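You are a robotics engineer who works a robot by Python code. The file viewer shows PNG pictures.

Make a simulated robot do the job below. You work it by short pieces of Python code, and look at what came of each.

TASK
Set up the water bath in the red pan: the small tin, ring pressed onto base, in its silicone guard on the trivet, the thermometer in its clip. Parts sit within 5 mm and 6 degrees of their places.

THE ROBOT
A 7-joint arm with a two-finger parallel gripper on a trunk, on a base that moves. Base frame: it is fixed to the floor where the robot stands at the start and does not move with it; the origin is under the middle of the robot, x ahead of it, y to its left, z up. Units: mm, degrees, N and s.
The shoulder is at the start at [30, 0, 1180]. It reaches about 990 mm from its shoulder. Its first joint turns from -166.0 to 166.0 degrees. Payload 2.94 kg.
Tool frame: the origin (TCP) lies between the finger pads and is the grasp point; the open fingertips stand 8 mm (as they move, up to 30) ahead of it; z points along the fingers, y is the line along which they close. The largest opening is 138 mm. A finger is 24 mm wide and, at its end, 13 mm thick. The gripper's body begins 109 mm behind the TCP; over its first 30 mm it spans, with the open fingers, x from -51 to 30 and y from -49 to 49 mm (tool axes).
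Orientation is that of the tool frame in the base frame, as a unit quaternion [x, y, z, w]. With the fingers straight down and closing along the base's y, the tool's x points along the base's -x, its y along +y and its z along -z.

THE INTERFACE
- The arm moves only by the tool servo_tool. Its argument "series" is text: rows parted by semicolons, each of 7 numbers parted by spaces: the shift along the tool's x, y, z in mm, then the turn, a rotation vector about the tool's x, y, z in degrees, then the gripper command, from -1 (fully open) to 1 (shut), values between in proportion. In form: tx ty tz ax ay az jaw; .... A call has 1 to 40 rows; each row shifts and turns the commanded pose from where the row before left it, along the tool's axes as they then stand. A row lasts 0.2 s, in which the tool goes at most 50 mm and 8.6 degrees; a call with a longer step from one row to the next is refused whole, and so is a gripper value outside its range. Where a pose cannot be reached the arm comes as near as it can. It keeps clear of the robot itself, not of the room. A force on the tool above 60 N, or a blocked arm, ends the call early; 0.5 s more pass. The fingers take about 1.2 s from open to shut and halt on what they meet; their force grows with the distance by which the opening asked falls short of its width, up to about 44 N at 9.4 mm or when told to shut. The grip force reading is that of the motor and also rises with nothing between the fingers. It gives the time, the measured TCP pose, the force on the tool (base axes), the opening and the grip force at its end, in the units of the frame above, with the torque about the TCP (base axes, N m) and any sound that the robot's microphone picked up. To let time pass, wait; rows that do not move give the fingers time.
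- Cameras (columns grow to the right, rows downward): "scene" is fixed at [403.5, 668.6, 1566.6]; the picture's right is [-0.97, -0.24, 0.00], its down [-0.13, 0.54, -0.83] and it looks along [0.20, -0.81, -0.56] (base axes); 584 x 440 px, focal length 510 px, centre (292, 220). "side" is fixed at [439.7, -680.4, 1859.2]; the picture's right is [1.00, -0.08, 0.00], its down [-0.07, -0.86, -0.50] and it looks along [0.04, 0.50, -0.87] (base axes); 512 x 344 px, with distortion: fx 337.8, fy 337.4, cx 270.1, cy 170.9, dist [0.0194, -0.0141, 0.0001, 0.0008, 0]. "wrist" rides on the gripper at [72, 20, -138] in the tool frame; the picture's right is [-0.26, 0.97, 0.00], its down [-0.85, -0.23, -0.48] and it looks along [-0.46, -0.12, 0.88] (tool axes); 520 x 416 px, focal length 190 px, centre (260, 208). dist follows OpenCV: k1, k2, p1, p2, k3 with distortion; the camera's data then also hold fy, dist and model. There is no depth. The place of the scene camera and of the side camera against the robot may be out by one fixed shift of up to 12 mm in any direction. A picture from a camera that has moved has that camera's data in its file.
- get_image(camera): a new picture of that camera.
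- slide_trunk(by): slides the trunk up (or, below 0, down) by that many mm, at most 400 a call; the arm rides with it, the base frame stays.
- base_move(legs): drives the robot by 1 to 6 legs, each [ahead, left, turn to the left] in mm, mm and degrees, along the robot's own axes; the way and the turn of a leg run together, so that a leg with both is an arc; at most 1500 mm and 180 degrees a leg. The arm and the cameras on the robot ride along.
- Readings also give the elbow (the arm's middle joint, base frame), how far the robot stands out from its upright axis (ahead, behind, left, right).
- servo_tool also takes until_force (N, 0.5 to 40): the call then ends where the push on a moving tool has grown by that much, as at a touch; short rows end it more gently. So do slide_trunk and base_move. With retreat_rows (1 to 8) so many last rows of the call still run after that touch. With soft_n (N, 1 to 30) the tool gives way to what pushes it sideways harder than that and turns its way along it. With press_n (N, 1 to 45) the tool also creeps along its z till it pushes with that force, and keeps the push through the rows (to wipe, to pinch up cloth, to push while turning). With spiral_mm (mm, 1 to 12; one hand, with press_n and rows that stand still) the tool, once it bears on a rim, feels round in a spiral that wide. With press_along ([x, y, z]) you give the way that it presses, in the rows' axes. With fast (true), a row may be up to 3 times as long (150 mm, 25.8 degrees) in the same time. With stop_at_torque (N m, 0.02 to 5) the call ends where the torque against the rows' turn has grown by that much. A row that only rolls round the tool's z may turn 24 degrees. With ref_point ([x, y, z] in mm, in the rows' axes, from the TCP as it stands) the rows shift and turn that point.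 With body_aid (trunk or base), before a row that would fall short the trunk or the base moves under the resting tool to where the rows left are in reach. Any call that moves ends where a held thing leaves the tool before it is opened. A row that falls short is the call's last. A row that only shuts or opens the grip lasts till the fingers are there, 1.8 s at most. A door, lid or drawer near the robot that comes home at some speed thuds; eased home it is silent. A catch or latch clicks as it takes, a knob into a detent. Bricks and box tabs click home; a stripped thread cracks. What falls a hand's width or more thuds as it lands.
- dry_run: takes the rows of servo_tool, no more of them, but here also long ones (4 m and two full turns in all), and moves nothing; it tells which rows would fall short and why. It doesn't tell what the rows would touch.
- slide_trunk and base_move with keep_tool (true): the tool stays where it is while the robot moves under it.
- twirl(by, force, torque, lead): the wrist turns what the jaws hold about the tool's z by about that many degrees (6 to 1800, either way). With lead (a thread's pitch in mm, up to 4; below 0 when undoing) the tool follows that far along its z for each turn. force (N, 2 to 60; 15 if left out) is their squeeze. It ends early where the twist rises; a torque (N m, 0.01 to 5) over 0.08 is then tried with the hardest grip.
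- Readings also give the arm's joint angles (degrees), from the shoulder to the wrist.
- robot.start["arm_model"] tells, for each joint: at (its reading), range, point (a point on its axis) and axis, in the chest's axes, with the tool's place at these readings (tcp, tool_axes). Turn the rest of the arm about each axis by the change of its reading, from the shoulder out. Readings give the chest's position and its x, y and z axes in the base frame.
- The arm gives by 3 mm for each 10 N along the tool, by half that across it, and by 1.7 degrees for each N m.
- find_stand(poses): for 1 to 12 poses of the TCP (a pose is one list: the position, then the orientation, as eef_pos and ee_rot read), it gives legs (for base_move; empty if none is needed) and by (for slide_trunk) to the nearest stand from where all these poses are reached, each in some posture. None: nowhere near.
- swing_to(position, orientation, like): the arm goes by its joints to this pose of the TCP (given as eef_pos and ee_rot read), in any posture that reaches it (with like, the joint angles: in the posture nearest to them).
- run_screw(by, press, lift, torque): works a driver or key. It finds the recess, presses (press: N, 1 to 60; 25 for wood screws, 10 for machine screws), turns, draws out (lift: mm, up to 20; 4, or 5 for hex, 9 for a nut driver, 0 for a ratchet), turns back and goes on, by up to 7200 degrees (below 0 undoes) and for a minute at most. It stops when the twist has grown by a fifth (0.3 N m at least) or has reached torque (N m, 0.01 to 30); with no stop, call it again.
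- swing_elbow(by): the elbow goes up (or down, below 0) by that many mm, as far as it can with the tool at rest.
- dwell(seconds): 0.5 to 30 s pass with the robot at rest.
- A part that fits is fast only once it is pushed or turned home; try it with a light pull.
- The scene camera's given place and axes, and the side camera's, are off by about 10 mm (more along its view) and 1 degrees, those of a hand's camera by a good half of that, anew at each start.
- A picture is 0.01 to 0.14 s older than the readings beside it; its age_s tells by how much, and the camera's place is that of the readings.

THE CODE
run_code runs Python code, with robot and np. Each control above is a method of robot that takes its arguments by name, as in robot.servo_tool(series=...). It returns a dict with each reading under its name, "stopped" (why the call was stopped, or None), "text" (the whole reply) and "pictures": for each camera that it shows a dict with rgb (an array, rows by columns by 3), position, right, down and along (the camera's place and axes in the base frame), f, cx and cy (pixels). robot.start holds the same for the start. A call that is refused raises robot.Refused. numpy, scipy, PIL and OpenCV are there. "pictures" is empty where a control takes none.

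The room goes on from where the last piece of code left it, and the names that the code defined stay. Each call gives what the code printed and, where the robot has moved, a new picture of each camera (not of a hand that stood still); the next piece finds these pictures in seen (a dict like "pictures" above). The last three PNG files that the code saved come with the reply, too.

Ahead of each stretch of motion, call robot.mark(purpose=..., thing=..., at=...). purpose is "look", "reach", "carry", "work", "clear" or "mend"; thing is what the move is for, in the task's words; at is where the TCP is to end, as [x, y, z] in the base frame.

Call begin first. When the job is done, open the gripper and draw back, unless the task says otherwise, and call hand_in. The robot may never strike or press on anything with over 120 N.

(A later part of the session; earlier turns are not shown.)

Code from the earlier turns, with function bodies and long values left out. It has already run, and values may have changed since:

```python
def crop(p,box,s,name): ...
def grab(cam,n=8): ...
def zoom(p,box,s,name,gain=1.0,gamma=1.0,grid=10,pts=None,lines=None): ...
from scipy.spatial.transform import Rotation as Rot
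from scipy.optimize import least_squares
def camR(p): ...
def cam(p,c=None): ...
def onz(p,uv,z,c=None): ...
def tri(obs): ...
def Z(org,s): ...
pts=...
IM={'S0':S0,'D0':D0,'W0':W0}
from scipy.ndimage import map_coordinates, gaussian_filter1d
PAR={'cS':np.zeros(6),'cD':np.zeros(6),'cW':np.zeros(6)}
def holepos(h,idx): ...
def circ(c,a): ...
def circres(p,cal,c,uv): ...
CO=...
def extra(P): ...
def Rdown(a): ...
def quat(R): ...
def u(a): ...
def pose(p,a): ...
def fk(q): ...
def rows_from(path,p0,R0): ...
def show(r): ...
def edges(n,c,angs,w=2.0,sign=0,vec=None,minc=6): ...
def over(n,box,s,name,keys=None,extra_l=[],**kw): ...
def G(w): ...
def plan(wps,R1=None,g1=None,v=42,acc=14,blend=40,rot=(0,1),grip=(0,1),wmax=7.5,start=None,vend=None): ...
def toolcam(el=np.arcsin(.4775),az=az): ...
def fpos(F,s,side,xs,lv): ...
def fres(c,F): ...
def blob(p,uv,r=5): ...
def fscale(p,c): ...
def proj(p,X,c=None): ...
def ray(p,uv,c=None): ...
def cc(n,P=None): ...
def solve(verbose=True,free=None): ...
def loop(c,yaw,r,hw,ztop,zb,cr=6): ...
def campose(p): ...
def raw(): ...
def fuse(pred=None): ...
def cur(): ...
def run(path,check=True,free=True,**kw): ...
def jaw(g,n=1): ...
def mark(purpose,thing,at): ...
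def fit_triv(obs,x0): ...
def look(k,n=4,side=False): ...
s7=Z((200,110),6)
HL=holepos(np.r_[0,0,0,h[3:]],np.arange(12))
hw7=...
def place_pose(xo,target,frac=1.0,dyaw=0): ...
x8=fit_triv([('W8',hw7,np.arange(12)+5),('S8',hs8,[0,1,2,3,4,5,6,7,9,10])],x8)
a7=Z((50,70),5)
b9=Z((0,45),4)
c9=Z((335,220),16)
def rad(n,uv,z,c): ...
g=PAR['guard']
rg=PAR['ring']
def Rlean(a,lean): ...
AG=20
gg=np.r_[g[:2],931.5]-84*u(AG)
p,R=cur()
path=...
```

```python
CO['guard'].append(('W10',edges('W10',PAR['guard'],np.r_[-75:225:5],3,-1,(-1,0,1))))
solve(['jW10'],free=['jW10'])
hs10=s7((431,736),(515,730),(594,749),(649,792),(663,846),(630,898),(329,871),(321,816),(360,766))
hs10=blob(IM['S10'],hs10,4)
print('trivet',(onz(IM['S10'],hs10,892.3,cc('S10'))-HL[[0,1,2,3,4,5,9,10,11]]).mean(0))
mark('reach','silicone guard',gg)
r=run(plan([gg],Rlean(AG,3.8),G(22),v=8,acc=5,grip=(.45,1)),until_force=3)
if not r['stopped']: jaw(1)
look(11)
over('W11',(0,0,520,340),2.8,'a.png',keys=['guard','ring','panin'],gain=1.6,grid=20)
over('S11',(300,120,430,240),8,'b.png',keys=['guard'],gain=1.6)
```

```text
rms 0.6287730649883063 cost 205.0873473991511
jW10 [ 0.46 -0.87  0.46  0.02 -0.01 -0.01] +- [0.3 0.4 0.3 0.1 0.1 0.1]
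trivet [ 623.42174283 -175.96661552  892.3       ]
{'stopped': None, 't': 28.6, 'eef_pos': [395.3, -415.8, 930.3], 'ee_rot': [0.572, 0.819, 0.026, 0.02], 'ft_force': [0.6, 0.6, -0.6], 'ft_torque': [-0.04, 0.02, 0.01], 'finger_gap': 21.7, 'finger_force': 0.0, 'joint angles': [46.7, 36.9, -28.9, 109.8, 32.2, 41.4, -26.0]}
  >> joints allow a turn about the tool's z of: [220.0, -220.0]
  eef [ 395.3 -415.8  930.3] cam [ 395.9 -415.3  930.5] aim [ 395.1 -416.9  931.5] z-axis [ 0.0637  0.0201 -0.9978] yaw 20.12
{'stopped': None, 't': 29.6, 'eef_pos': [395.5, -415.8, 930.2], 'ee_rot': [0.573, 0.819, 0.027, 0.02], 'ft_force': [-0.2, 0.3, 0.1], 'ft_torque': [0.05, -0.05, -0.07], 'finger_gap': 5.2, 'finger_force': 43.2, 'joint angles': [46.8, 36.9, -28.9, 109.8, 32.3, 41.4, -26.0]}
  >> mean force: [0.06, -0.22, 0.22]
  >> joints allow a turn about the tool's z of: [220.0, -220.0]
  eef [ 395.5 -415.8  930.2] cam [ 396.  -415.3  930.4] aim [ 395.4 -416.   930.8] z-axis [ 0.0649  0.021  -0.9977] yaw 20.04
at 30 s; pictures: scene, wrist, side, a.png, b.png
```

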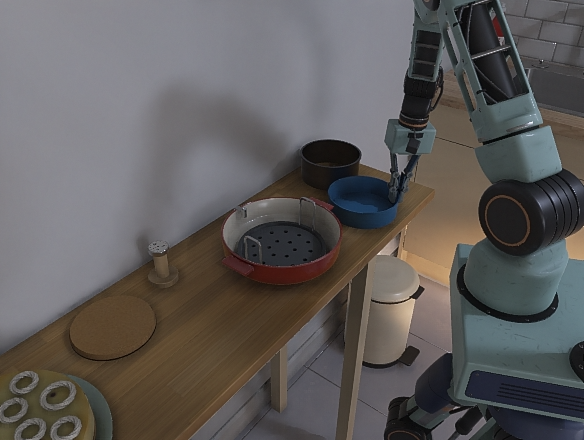

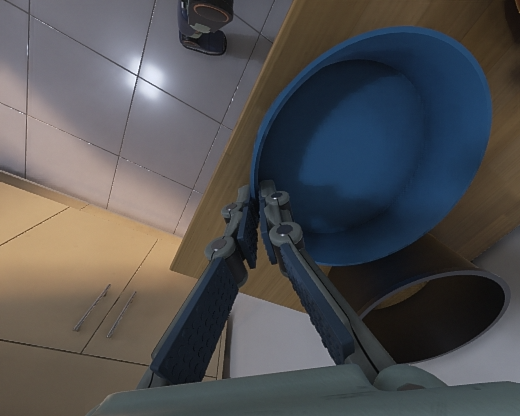

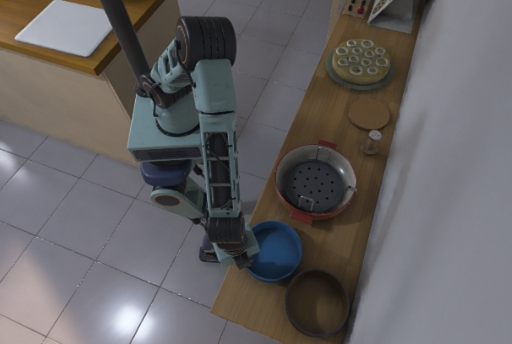

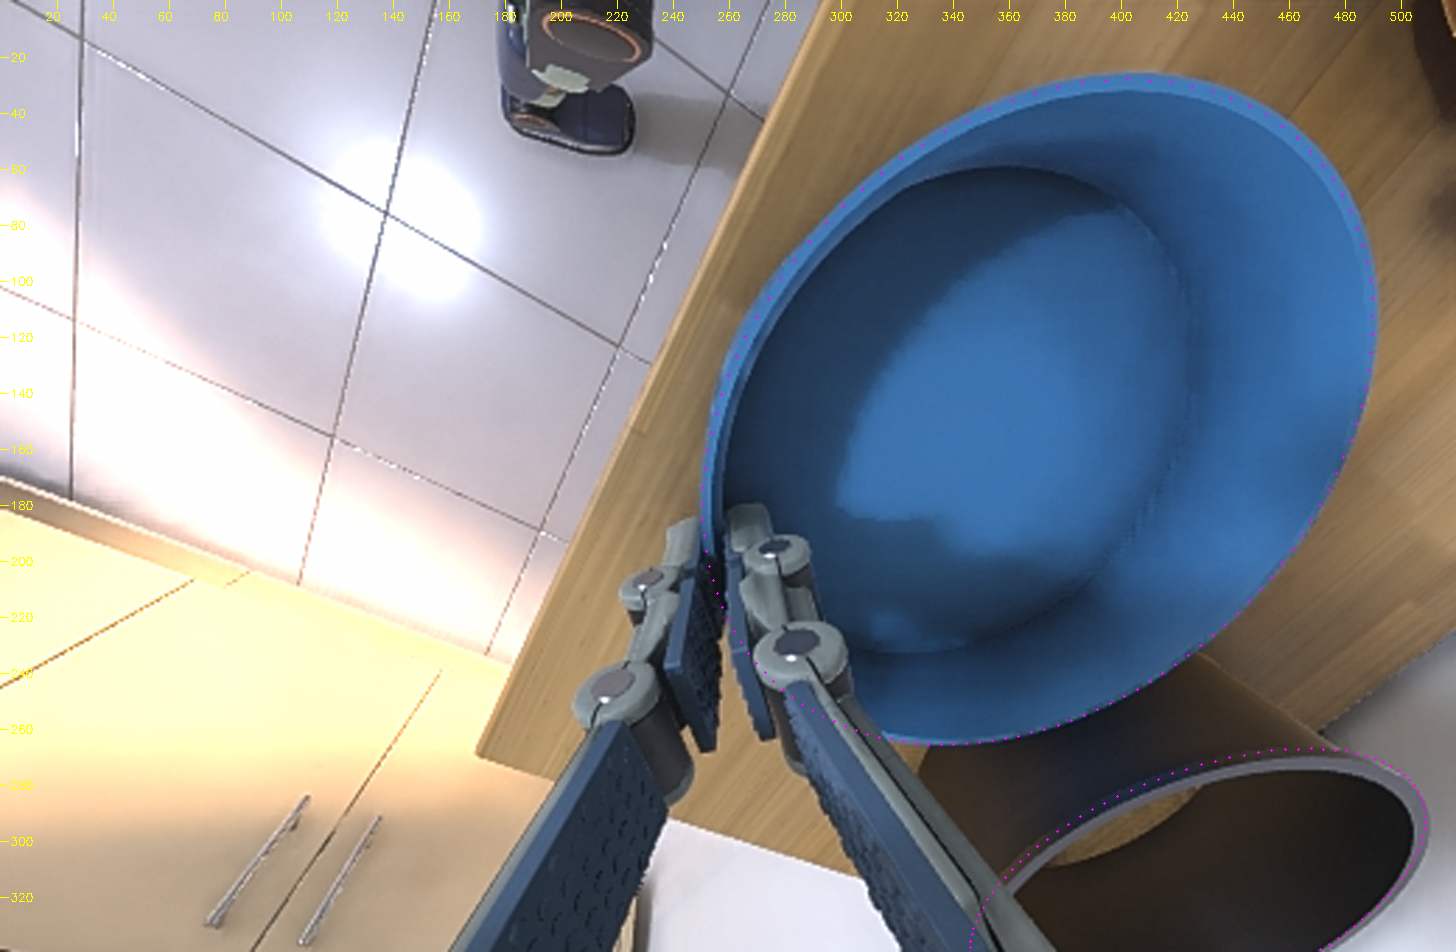

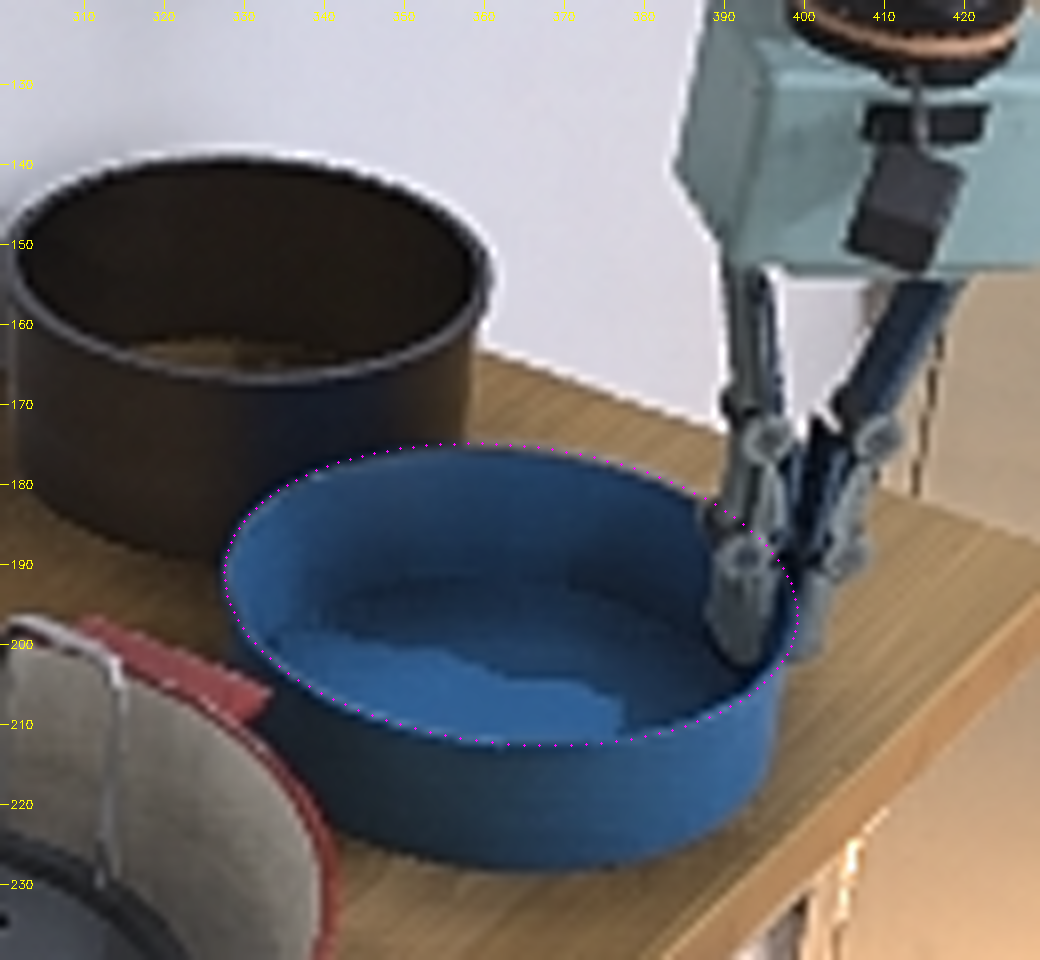

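```python
tc=np.array([623.3,-176.5])
p,R=cur();off=p-g[:3]
tg=np.r_[tc+off[:2],p[2]+106]
mark('carry','silicone guard',np.r_[tg[:2],p[2]+11])
run(plan([p+[0,0,128],tg+[0,0,18],tg],Rlean(AG,4.8),v=28,acc=7,blend=[42,30]))
look(12);PAR['jW12']=np.zeros(6)
EL=[loop(tc,65.1,92,18.5,970.5,899),loop(tc,245.1,92,18.5,970.5,899)]
over('W12',(0,0,520,340),2.8,'a.png',keys=['ring','panin'],extra_l=EL,gain=1.6,grid=20)
over('S12',(200,110,420,300),6,'b.png',keys=['panin'],extra_l=EL,gain=1.6)
```

```text
{'stopped': None, 't': 33.5, 'eef_pos': [545.7, -204.6, 1035.8], 'ee_rot': [0.575, 0.817, 0.036, 0.023], 'ft_force': [0.2, 0.2, -1.1], 'ft_torque': [-0.06, 0.15, -0.01], 'finger_gap': 5.2, 'finger_force': 42.3, 'joint angles': [9.0, 13.3, -30.6, 122.2, 15.7, 45.0, 20.3]}
  >> joints allow a turn about the tool's z of: [190.0, -200.0]
  eef [ 545.7 -204.6 1035.8] cam [ 545.9 -205.  1037. ] aim [ 544.9 -204.  1036.5] z-axis [ 0.0787  0.0336 -0.9963] yaw 19.71
at 33 s; pictures: scene, wrist, side, a.png, b.png
```

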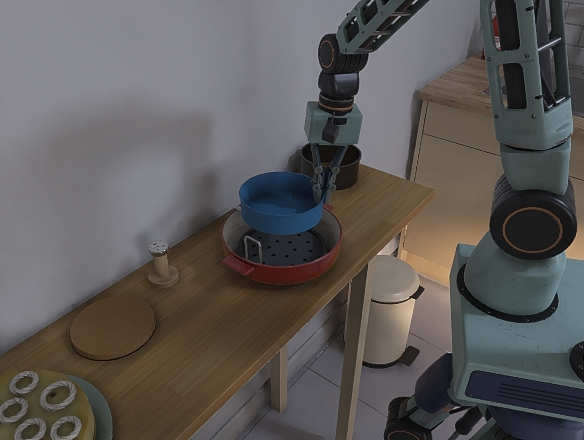

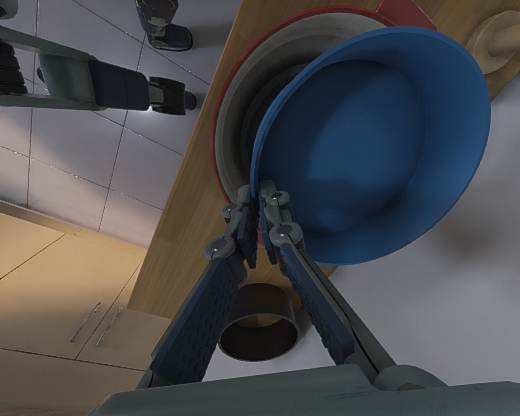

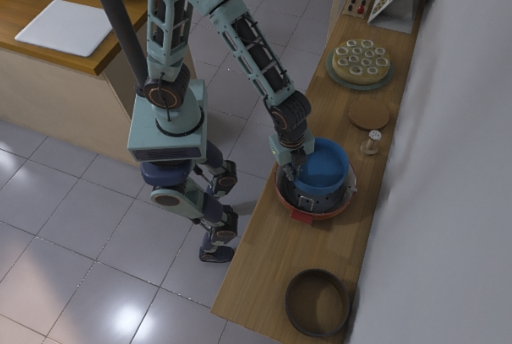

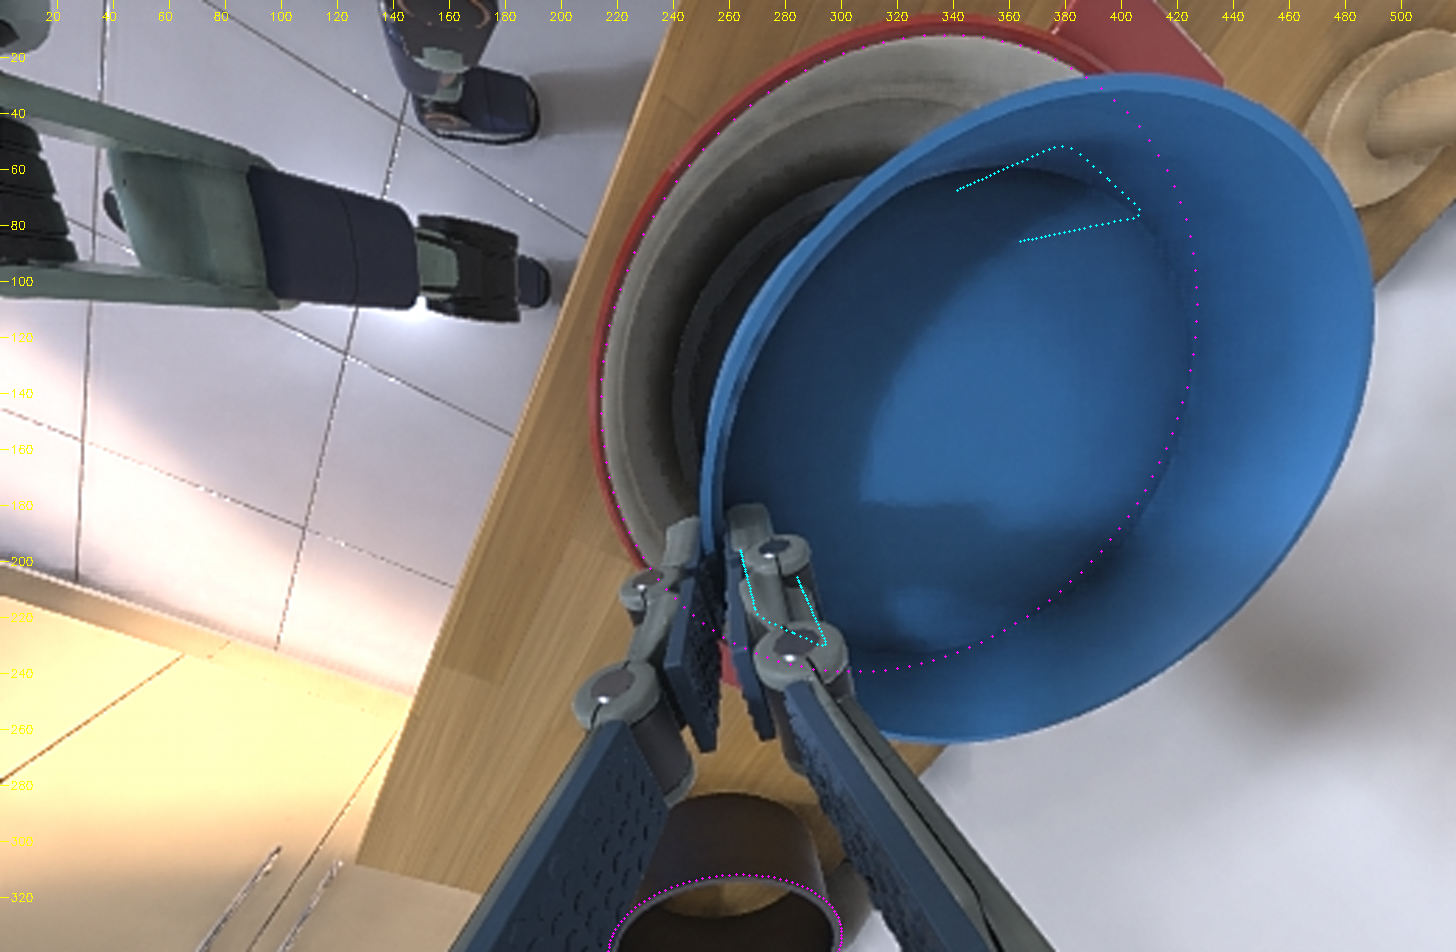

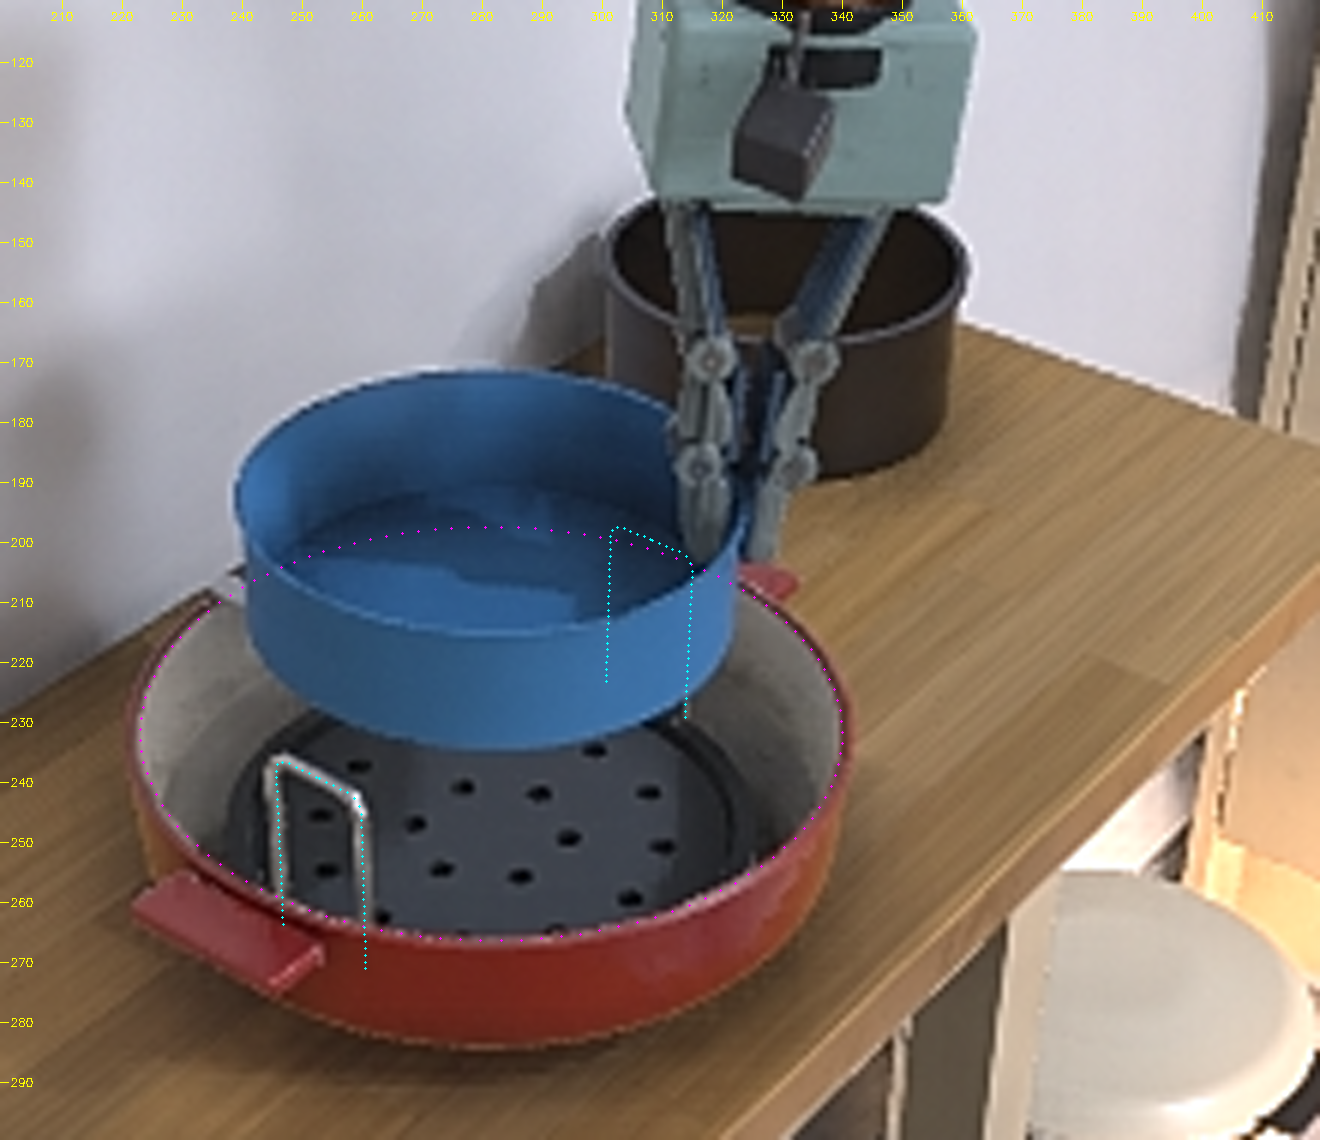

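```python
def tcirc(x,dz,r,a):
    a=np.radians(np.atleast_1d(a)); return np.array(x[:3])+Rot.from_rotvec(np.radians([x[3],x[4],0])).apply(np.c_[r*np.cos(a),r*np.sin(a),dz+0*a])
def tedges(n,x,dz,r,angs,w=3,sign=0,vec=None,minc=5):
    p=IM[n];cal=cc(n);angs=np.array(angs,float)
    q=proj(p,tcirc(x,dz,r,angs),cal); t=proj(p,tcirc(x,dz,r,angs+.5),cal)-q; t/=np.linalg.norm(t,axis=1)[:,None]
    nn=np.c_[t[:,1],-t[:,0]]; o=proj(p,tcirc(x,dz,r+1,angs),cal)-q; nn*=np.sign((nn*o).sum(1))[:,None]
    s=np.arange(-w-1,w+1.01,.1);out=[];H,W=p['f32'].shape[:2]
    for qi,ni,ti in zip(q,nn,t):
        if not(3<qi[0]<W-4 and 3<qi[1]<H-4): continue
        pr=0
        for k in(-1,0,1):
            xy=qi+np.outer(s,ni)+k*ti*.8
            pr=pr+np.array([map_coordinates(p['f32'][...,ch],[xy[:,1],xy[:,0]],order=1) for ch in range(3)]).T/3
        gr=gaussian_filter1d(pr,5,axis=0,order=1)*10
        m=np.linalg.norm(gr,axis=1) if sign==0 else sign*gr@(np.ones(3)/1.73 if vec is None else np.array(vec)/np.linalg.norm(vec))
        m=m[10:-10];i=np.argmax(m)
        if 0<i<len(m)-1 and m[i]>minc: out.append(qi+s[10+i]*ni)
    return np.array(out).reshape(-1,2)
def tres(n,x,dz,r,uv):
    p=IM[n];cal=cc(n);Rm=Rot.from_rotvec(np.radians([x[3],x[4],0])).as_matrix()
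    o,d=ray(p,uv,cal);o=Rm.T@(o-x[:3]);d=d@Rm;Q=o+d*((dz-o[2])/d[:,2])[:,None];a=np.degrees(np.arctan2(Q[:,1],Q[:,0]))
    q=proj(p,tcirc(x,dz,r,a),cal); t=proj(p,tcirc(x,dz,r,a+.5),cal)-q; t/=np.linalg.norm(t,axis=1)[:,None]
    e=uv-q; return e[:,0]*t[:,1]-e[:,1]*t[:,0]
def tfit(x0,specs,prior=(50,50,50,20,20),ws=(4,2)):
    x=np.array(x0,float)
    for w in ws:
        E=[(n,dz,r,tedges(n,x,dz,r,angs,w if n[0]=='W' else min(w,2),sg,vec)) for n,dz,r,angs,sg,vec in specs]; E=[e for e in E if len(e[3])]
        s=least_squares(lambda y:np.r_[np.concatenate([tres(n,y,dz,r,uv)/.4 for n,dz,r,uv in E]),(y-x0)/np.array(prior)],x,loss='soft_l1');x=s.x
    print('fit',x.round(2),'+-',np.sqrt(np.diag(np.linalg.inv(s.jac.T@s.jac))).round(2),[(n,len(uv),round(float(np.median(tres(n,x,dz,r,uv))),2),round(float(np.std(tres(n,x,dz,r,uv))),2)) for n,dz,r,uv in E]); return x
A360=np.arange(0,360,3)
CO['panin'].append(('W12',edges('W12',PAR['panin'],np.r_[80:212:4],3,-1,(-.5,1,1))))
CO['ring'].append(('W12',edges('W12',PAR['ring'],np.r_[190:350:6],2.5,1)))
solve(['jW12'],free=['jW12'])
IM['D12']=grab('side',4)
BL=(-1,0,1)
xg=tfit(np.r_[tc,1034,0,0],[('W12',0,85.2,np.r_[-80:185:4],-1,BL)])
xg=tfit(xg,[('W12',0,85.2,np.r_[-80:185:4],-1,BL),('S12',0,85.2,np.r_[-120:15:5],-1,BL),('S12',-46,82,np.r_[30:180:5],-1,BL),('D12',0,85.2,np.r_[-10:130:6],-1,BL)])
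print(tcirc(xg,-46,0,0),tc)
EG=[tcirc(xg,0,85.2,A360),tcirc(xg,-46,82,A360)]
over('S12',(200,150,360,300),7,'b.png',keys=['panin'],extra_l=EL+EG,gain=1.6)
over('D12',(265,125,365,228),10,'c.png',keys=['panin'],extra_l=EL+EG,gain=1.6)
```

```text
rms 0.6142227022099149 cost 206.6074343299685
jW12 [-0.3  -0.24  0.02 -0.03  0.01 -0.03] +- [0.4 0.5 0.2 0.1 0.1 0.1]
fit [ 622.22 -177.78 1035.85    1.38   -0.66] +- [0.26 0.19 0.28 0.17 0.14] [('W12', 67, 0.01, 0.52)]
fit [ 623.13 -177.09 1034.88    0.85   -0.91] +- [0.15 0.1  0.14 0.11 0.11] [('W12', 64, -0.05, 0.46), ('S12', 27, 0.21, 0.31), ('S12', 30, -0.21, 0.32), ('D12', 18, -0.07, 0.14)]
[[ 623.8667486  -176.41294578  988.89326605]] [ 623.3 -176.5]
at 33 s; pictures: b.png, c.png
```

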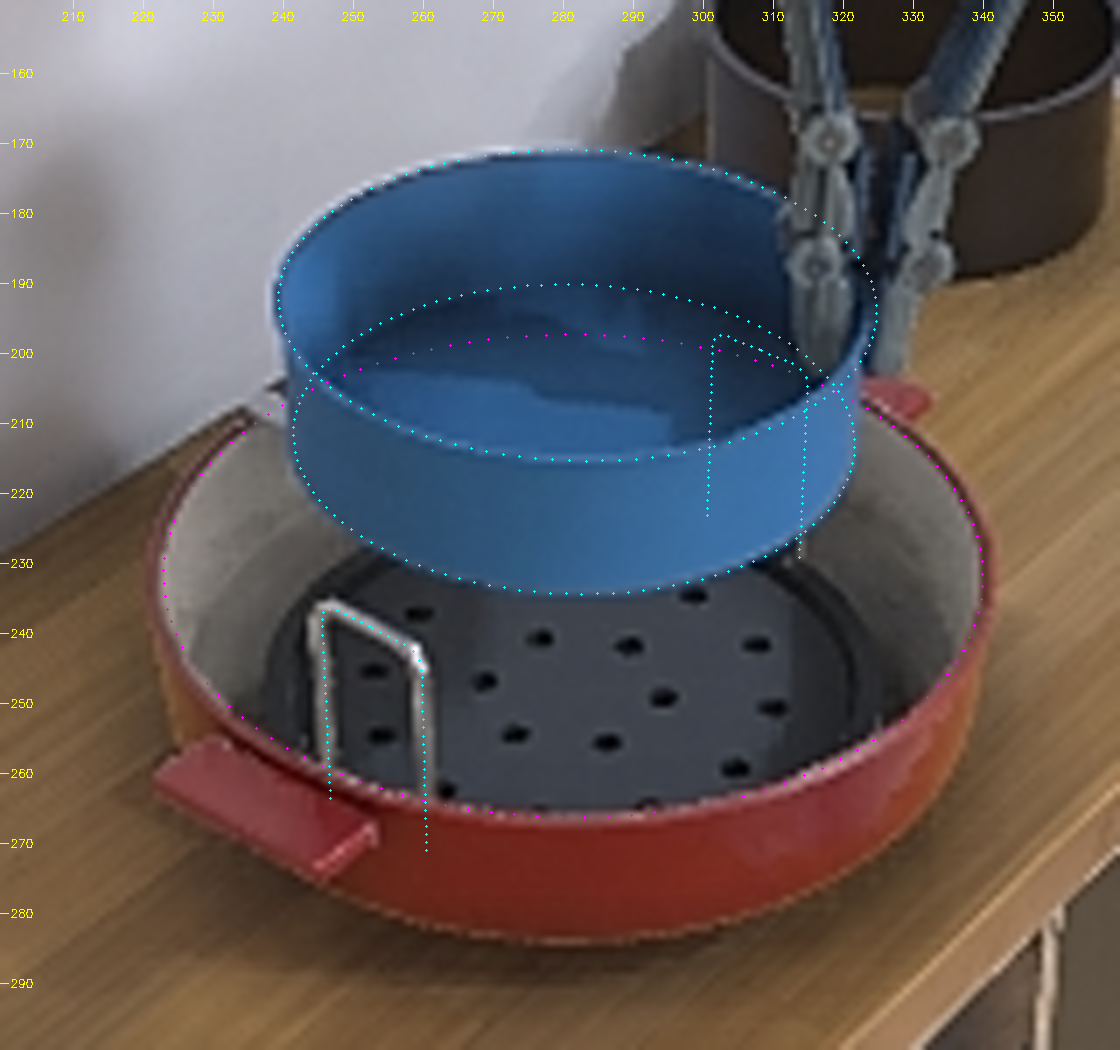

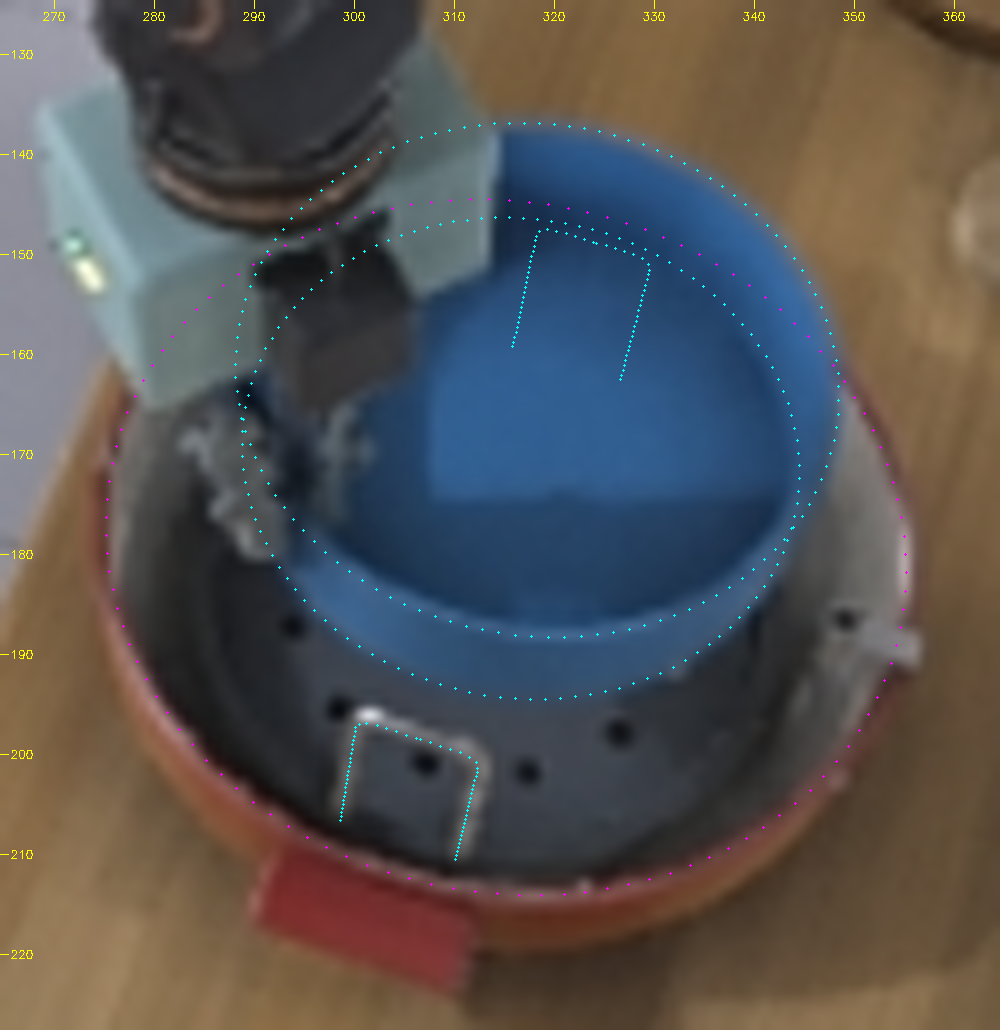

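```python
pt,Rt=place_pose(xg,np.r_[tc,938.3],.9)
path=plan([pt+[0,0,12]],Rt,v=12,acc=6,rot=(0,.3))+[(pt+[0,0,12-2.5*k],Rt,1) for k in range(1,8)]
r=run(path,until_force=3); print(pt)
look(13);PAR['jW13']=np.zeros(6)
CO['panin'].append(('W13',edges('W13',PAR['panin'],np.r_[120:200:3],4,-1,(-.5,1,1))))
solve(['jW13'],free=['jW13'])
xg=tfit(np.r_[tc,938.3+cur()[0][2]-pt[2],0,0],[('W13',0,85.2,np.r_[-80:185:4],-1,BL),('S13',0,85.2,np.r_[-120:15:5],-1,BL)],ws=(6,3,2))
EG=[tcirc(xg,0,85.2,A360)]
over('W13',(150,0,520,340),3.5,'a.png',keys=['panin'],extra_l=EL+EG,gain=1.8,grid=20)
over('S13',(200,150,360,300),7,'b.png',keys=['panin'],extra_l=EL+EG,gain=1.6)
```

```text
{'stopped': "stopped in row 15: the force on the tool changed by as much as was asked; the commanded pose now lies on the row's line, as far along as the tool got", 't': 38.5, 'eef_pos': [544.8, -205.2, 944.5], 'ee_rot': [0.575, 0.818, 0.027, 0.021], 'ft_force': [-0.2, 0.4, 0.4], 'ft_torque': [-0.03, 0.03, 0.0], 'finger_gap': 5.2, 'finger_force': 42.8, 'joint angles': [14.9, 24.8, -24.0, 126.1, 25.8, 31.2, 11.2]}
  >> joints allow a turn about the tool's z of: [190.0, -260.0]
  >> stopped in row 15: the force on the tool changed by as much as was asked; the commanded pose now lies on the row's line, as far along as the tool got
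  eef [ 544.8 -205.2  944.5] cam [ 545.9 -204.8  944.5] aim None z-axis [ 0.066   0.0203 -0.9976] yaw 19.78
[ 545.69645882 -203.92663984  941.30718783]
rms 0.6100187051245988 cost 208.30937578844305
jW13 [-1.16 -0.75 -0.19  0.01 -0.01 -0.01] +- [0.3 0.5 0.7 0.1 0.1 0.1]
fit [ 621.88 -176.65  941.71    0.19   -0.11] +- [0.11 0.11 0.18 0.11 0.12] [('W13', 67, -0.01, 0.12), ('S13', 27, 0.1, 0.31)]
at 38 s; pictures: scene, wrist, side, a.png, b.png
```

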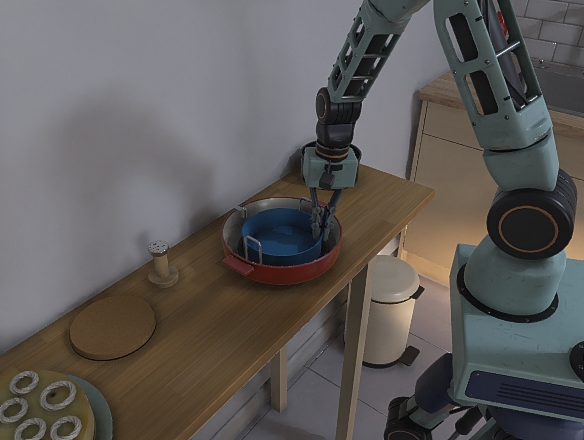

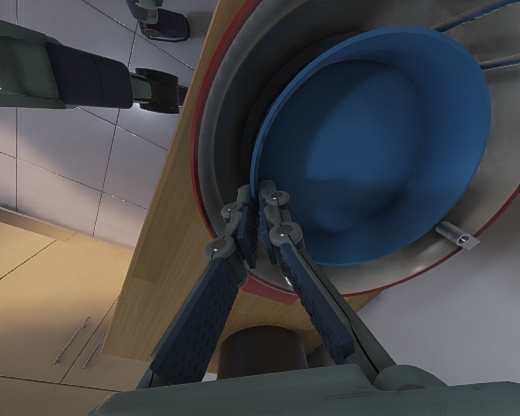

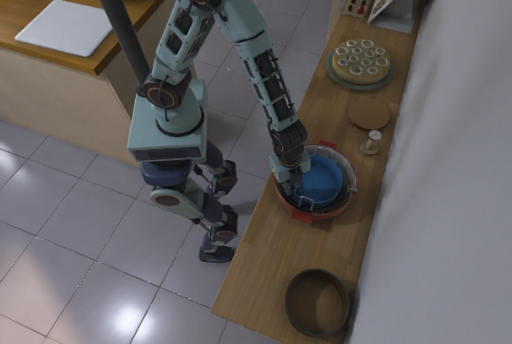

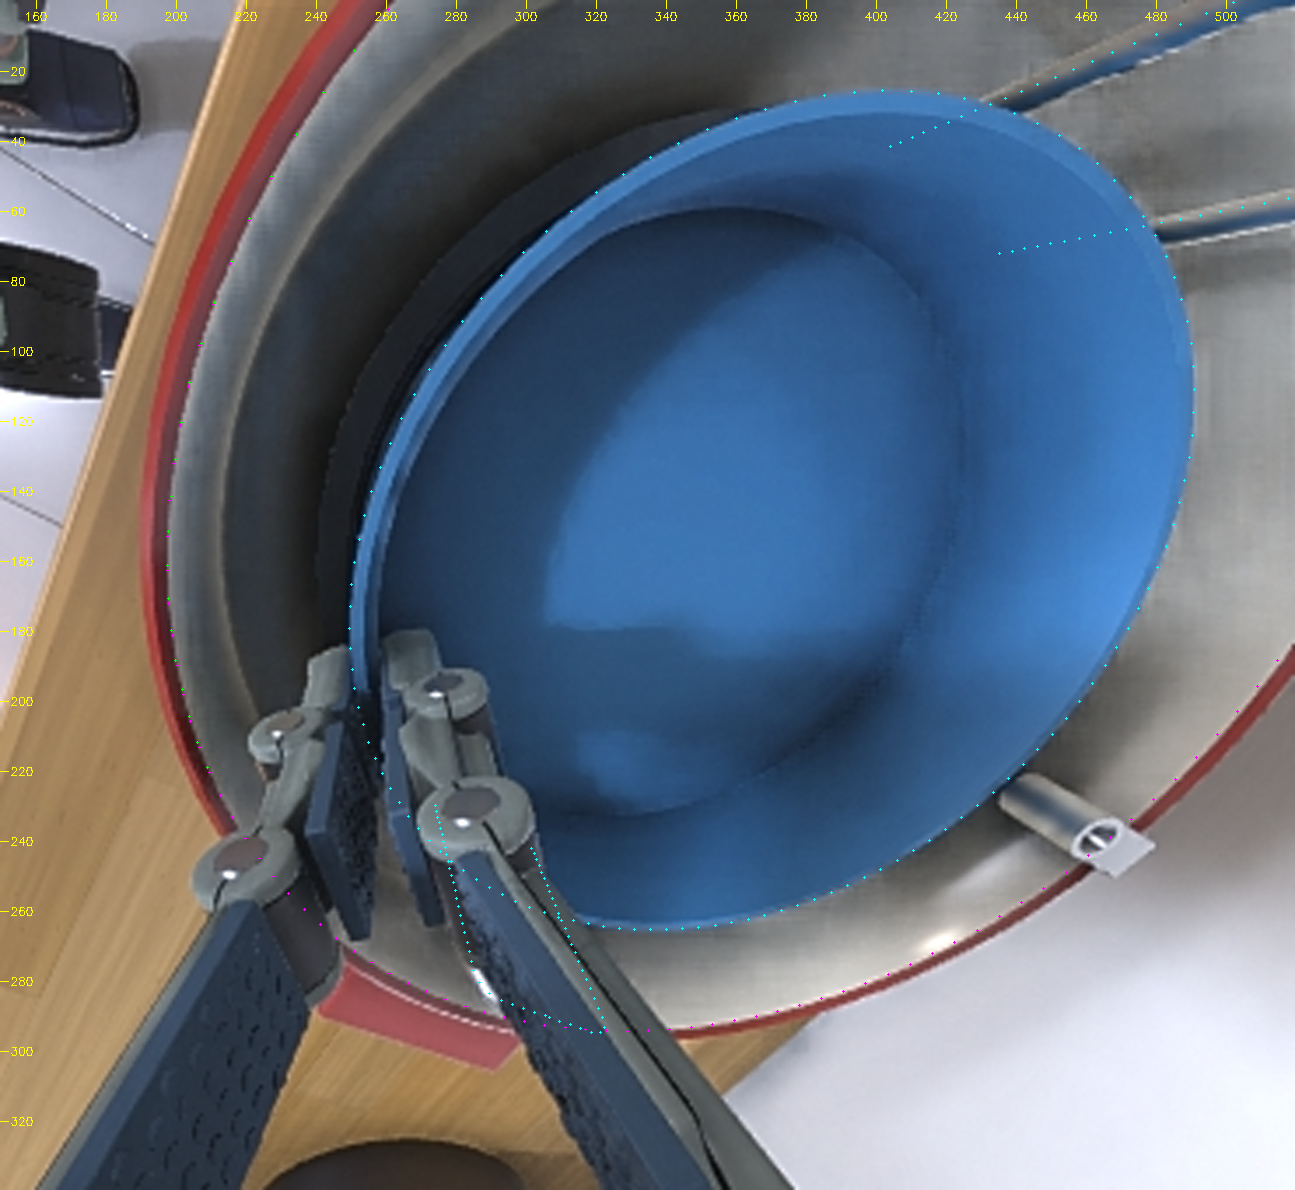

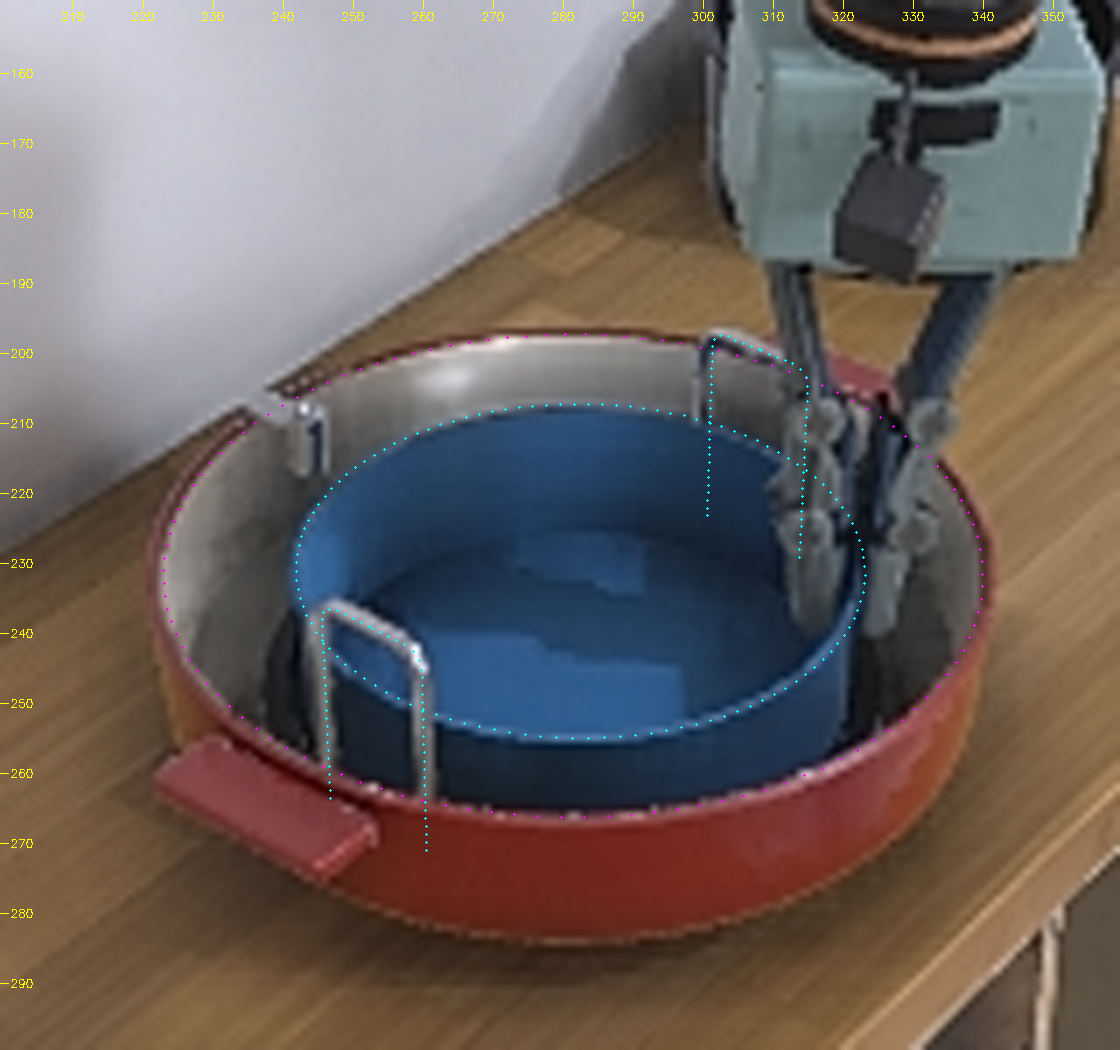

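```python
w13=Z((150,0),3.5); pts['clip'].append(('W13',w13((1098,838))))
p,R=cur()
mark('clear','silicone guard',p+[0,0,80])
jaw(G(17))
rp=np.r_[rg[:2],959.5]-76.5*u(AG)
p,R=cur()
path=plan([p-R[:,2]*100,rp+[0,0,85],rp+[0,0,38]],Rdown(AG),G(36),v=34,acc=7,blend=[35,38],rot=(.25,.85),grip=(.3,.8))
mark('reach','ring',rp)
run(path)
look(14,side=True);PAR['jW14']=np.zeros(6)
xg=tfit(xg,[('S14',0,85.2,np.r_[-200:15:5],-1,BL),('D14',0,85.2,np.r_[-80:50:6,85:225:6],-1,BL)])
EG=[tcirc(xg,0,85.2,A360)]
over('W14',(150,0,520,340),3.5,'a.png',keys=['ring'],gain=2,grid=20)
over('S14',(200,110,400,300),6,'b.png',keys=['panin','ring'],extra_l=EG,gain=1.6)
```

```text
{'stopped': None, 't': 39.0, 'eef_pos': [545.5, -203.9, 944.9], 'ee_rot': [0.575, 0.818, 0.024, 0.019], 'ft_force': [0.3, -0.1, -0.2], 'ft_torque': [-0.02, 0.02, -0.01], 'finger_gap': 16.9, 'finger_force': 0.1, 'joint angles': [14.1, 25.1, -24.4, 125.7, 25.2, 31.6, 12.2]}
  >> mean force: [-0.37, 0.36, 0.28]
  >> joints allow a turn about the tool's z of: [190.0, -260.0]
  eef [ 545.5 -203.9  944.9] cam [ 546.5 -204.   944.4] aim [ 545.4 -205.   944.5] z-axis [ 0.0576  0.0185 -0.9982] yaw 19.81
{'stopped': None, 't': 43.0, 'eef_pos': [504.0, -562.0, 999.2], 'ee_rot': [0.571, 0.821, -0.001, 0.004], 'ft_force': [0.2, 0.0, 0.2], 'ft_torque': [0.01, 0.01, 0.02], 'finger_gap': 35.7, 'finger_force': 0.0, 'joint angles': [50.0, 54.9, -28.0, 60.4, 24.4, 69.5, -6.2]}
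  >> joints allow a turn about the tool's z of: [190.0, -190.0]
  eef [ 504.  -562.   999.2] cam [ 505.7 -561.5  999. ] aim [ 505.2 -560.5  997.5] z-axis [ 0.0054 -0.0042 -1.    ] yaw 20.26
fit [ 621.62 -177.25  941.47    1.04   -0.38] +- [0.28 0.43 0.38 0.44 0.33] [('S14', 42, -0.0, 0.26), ('D14', 43, -0.21, 0.2)]
at 43 s; pictures: scene, wrist, side, a.png, b.png
```

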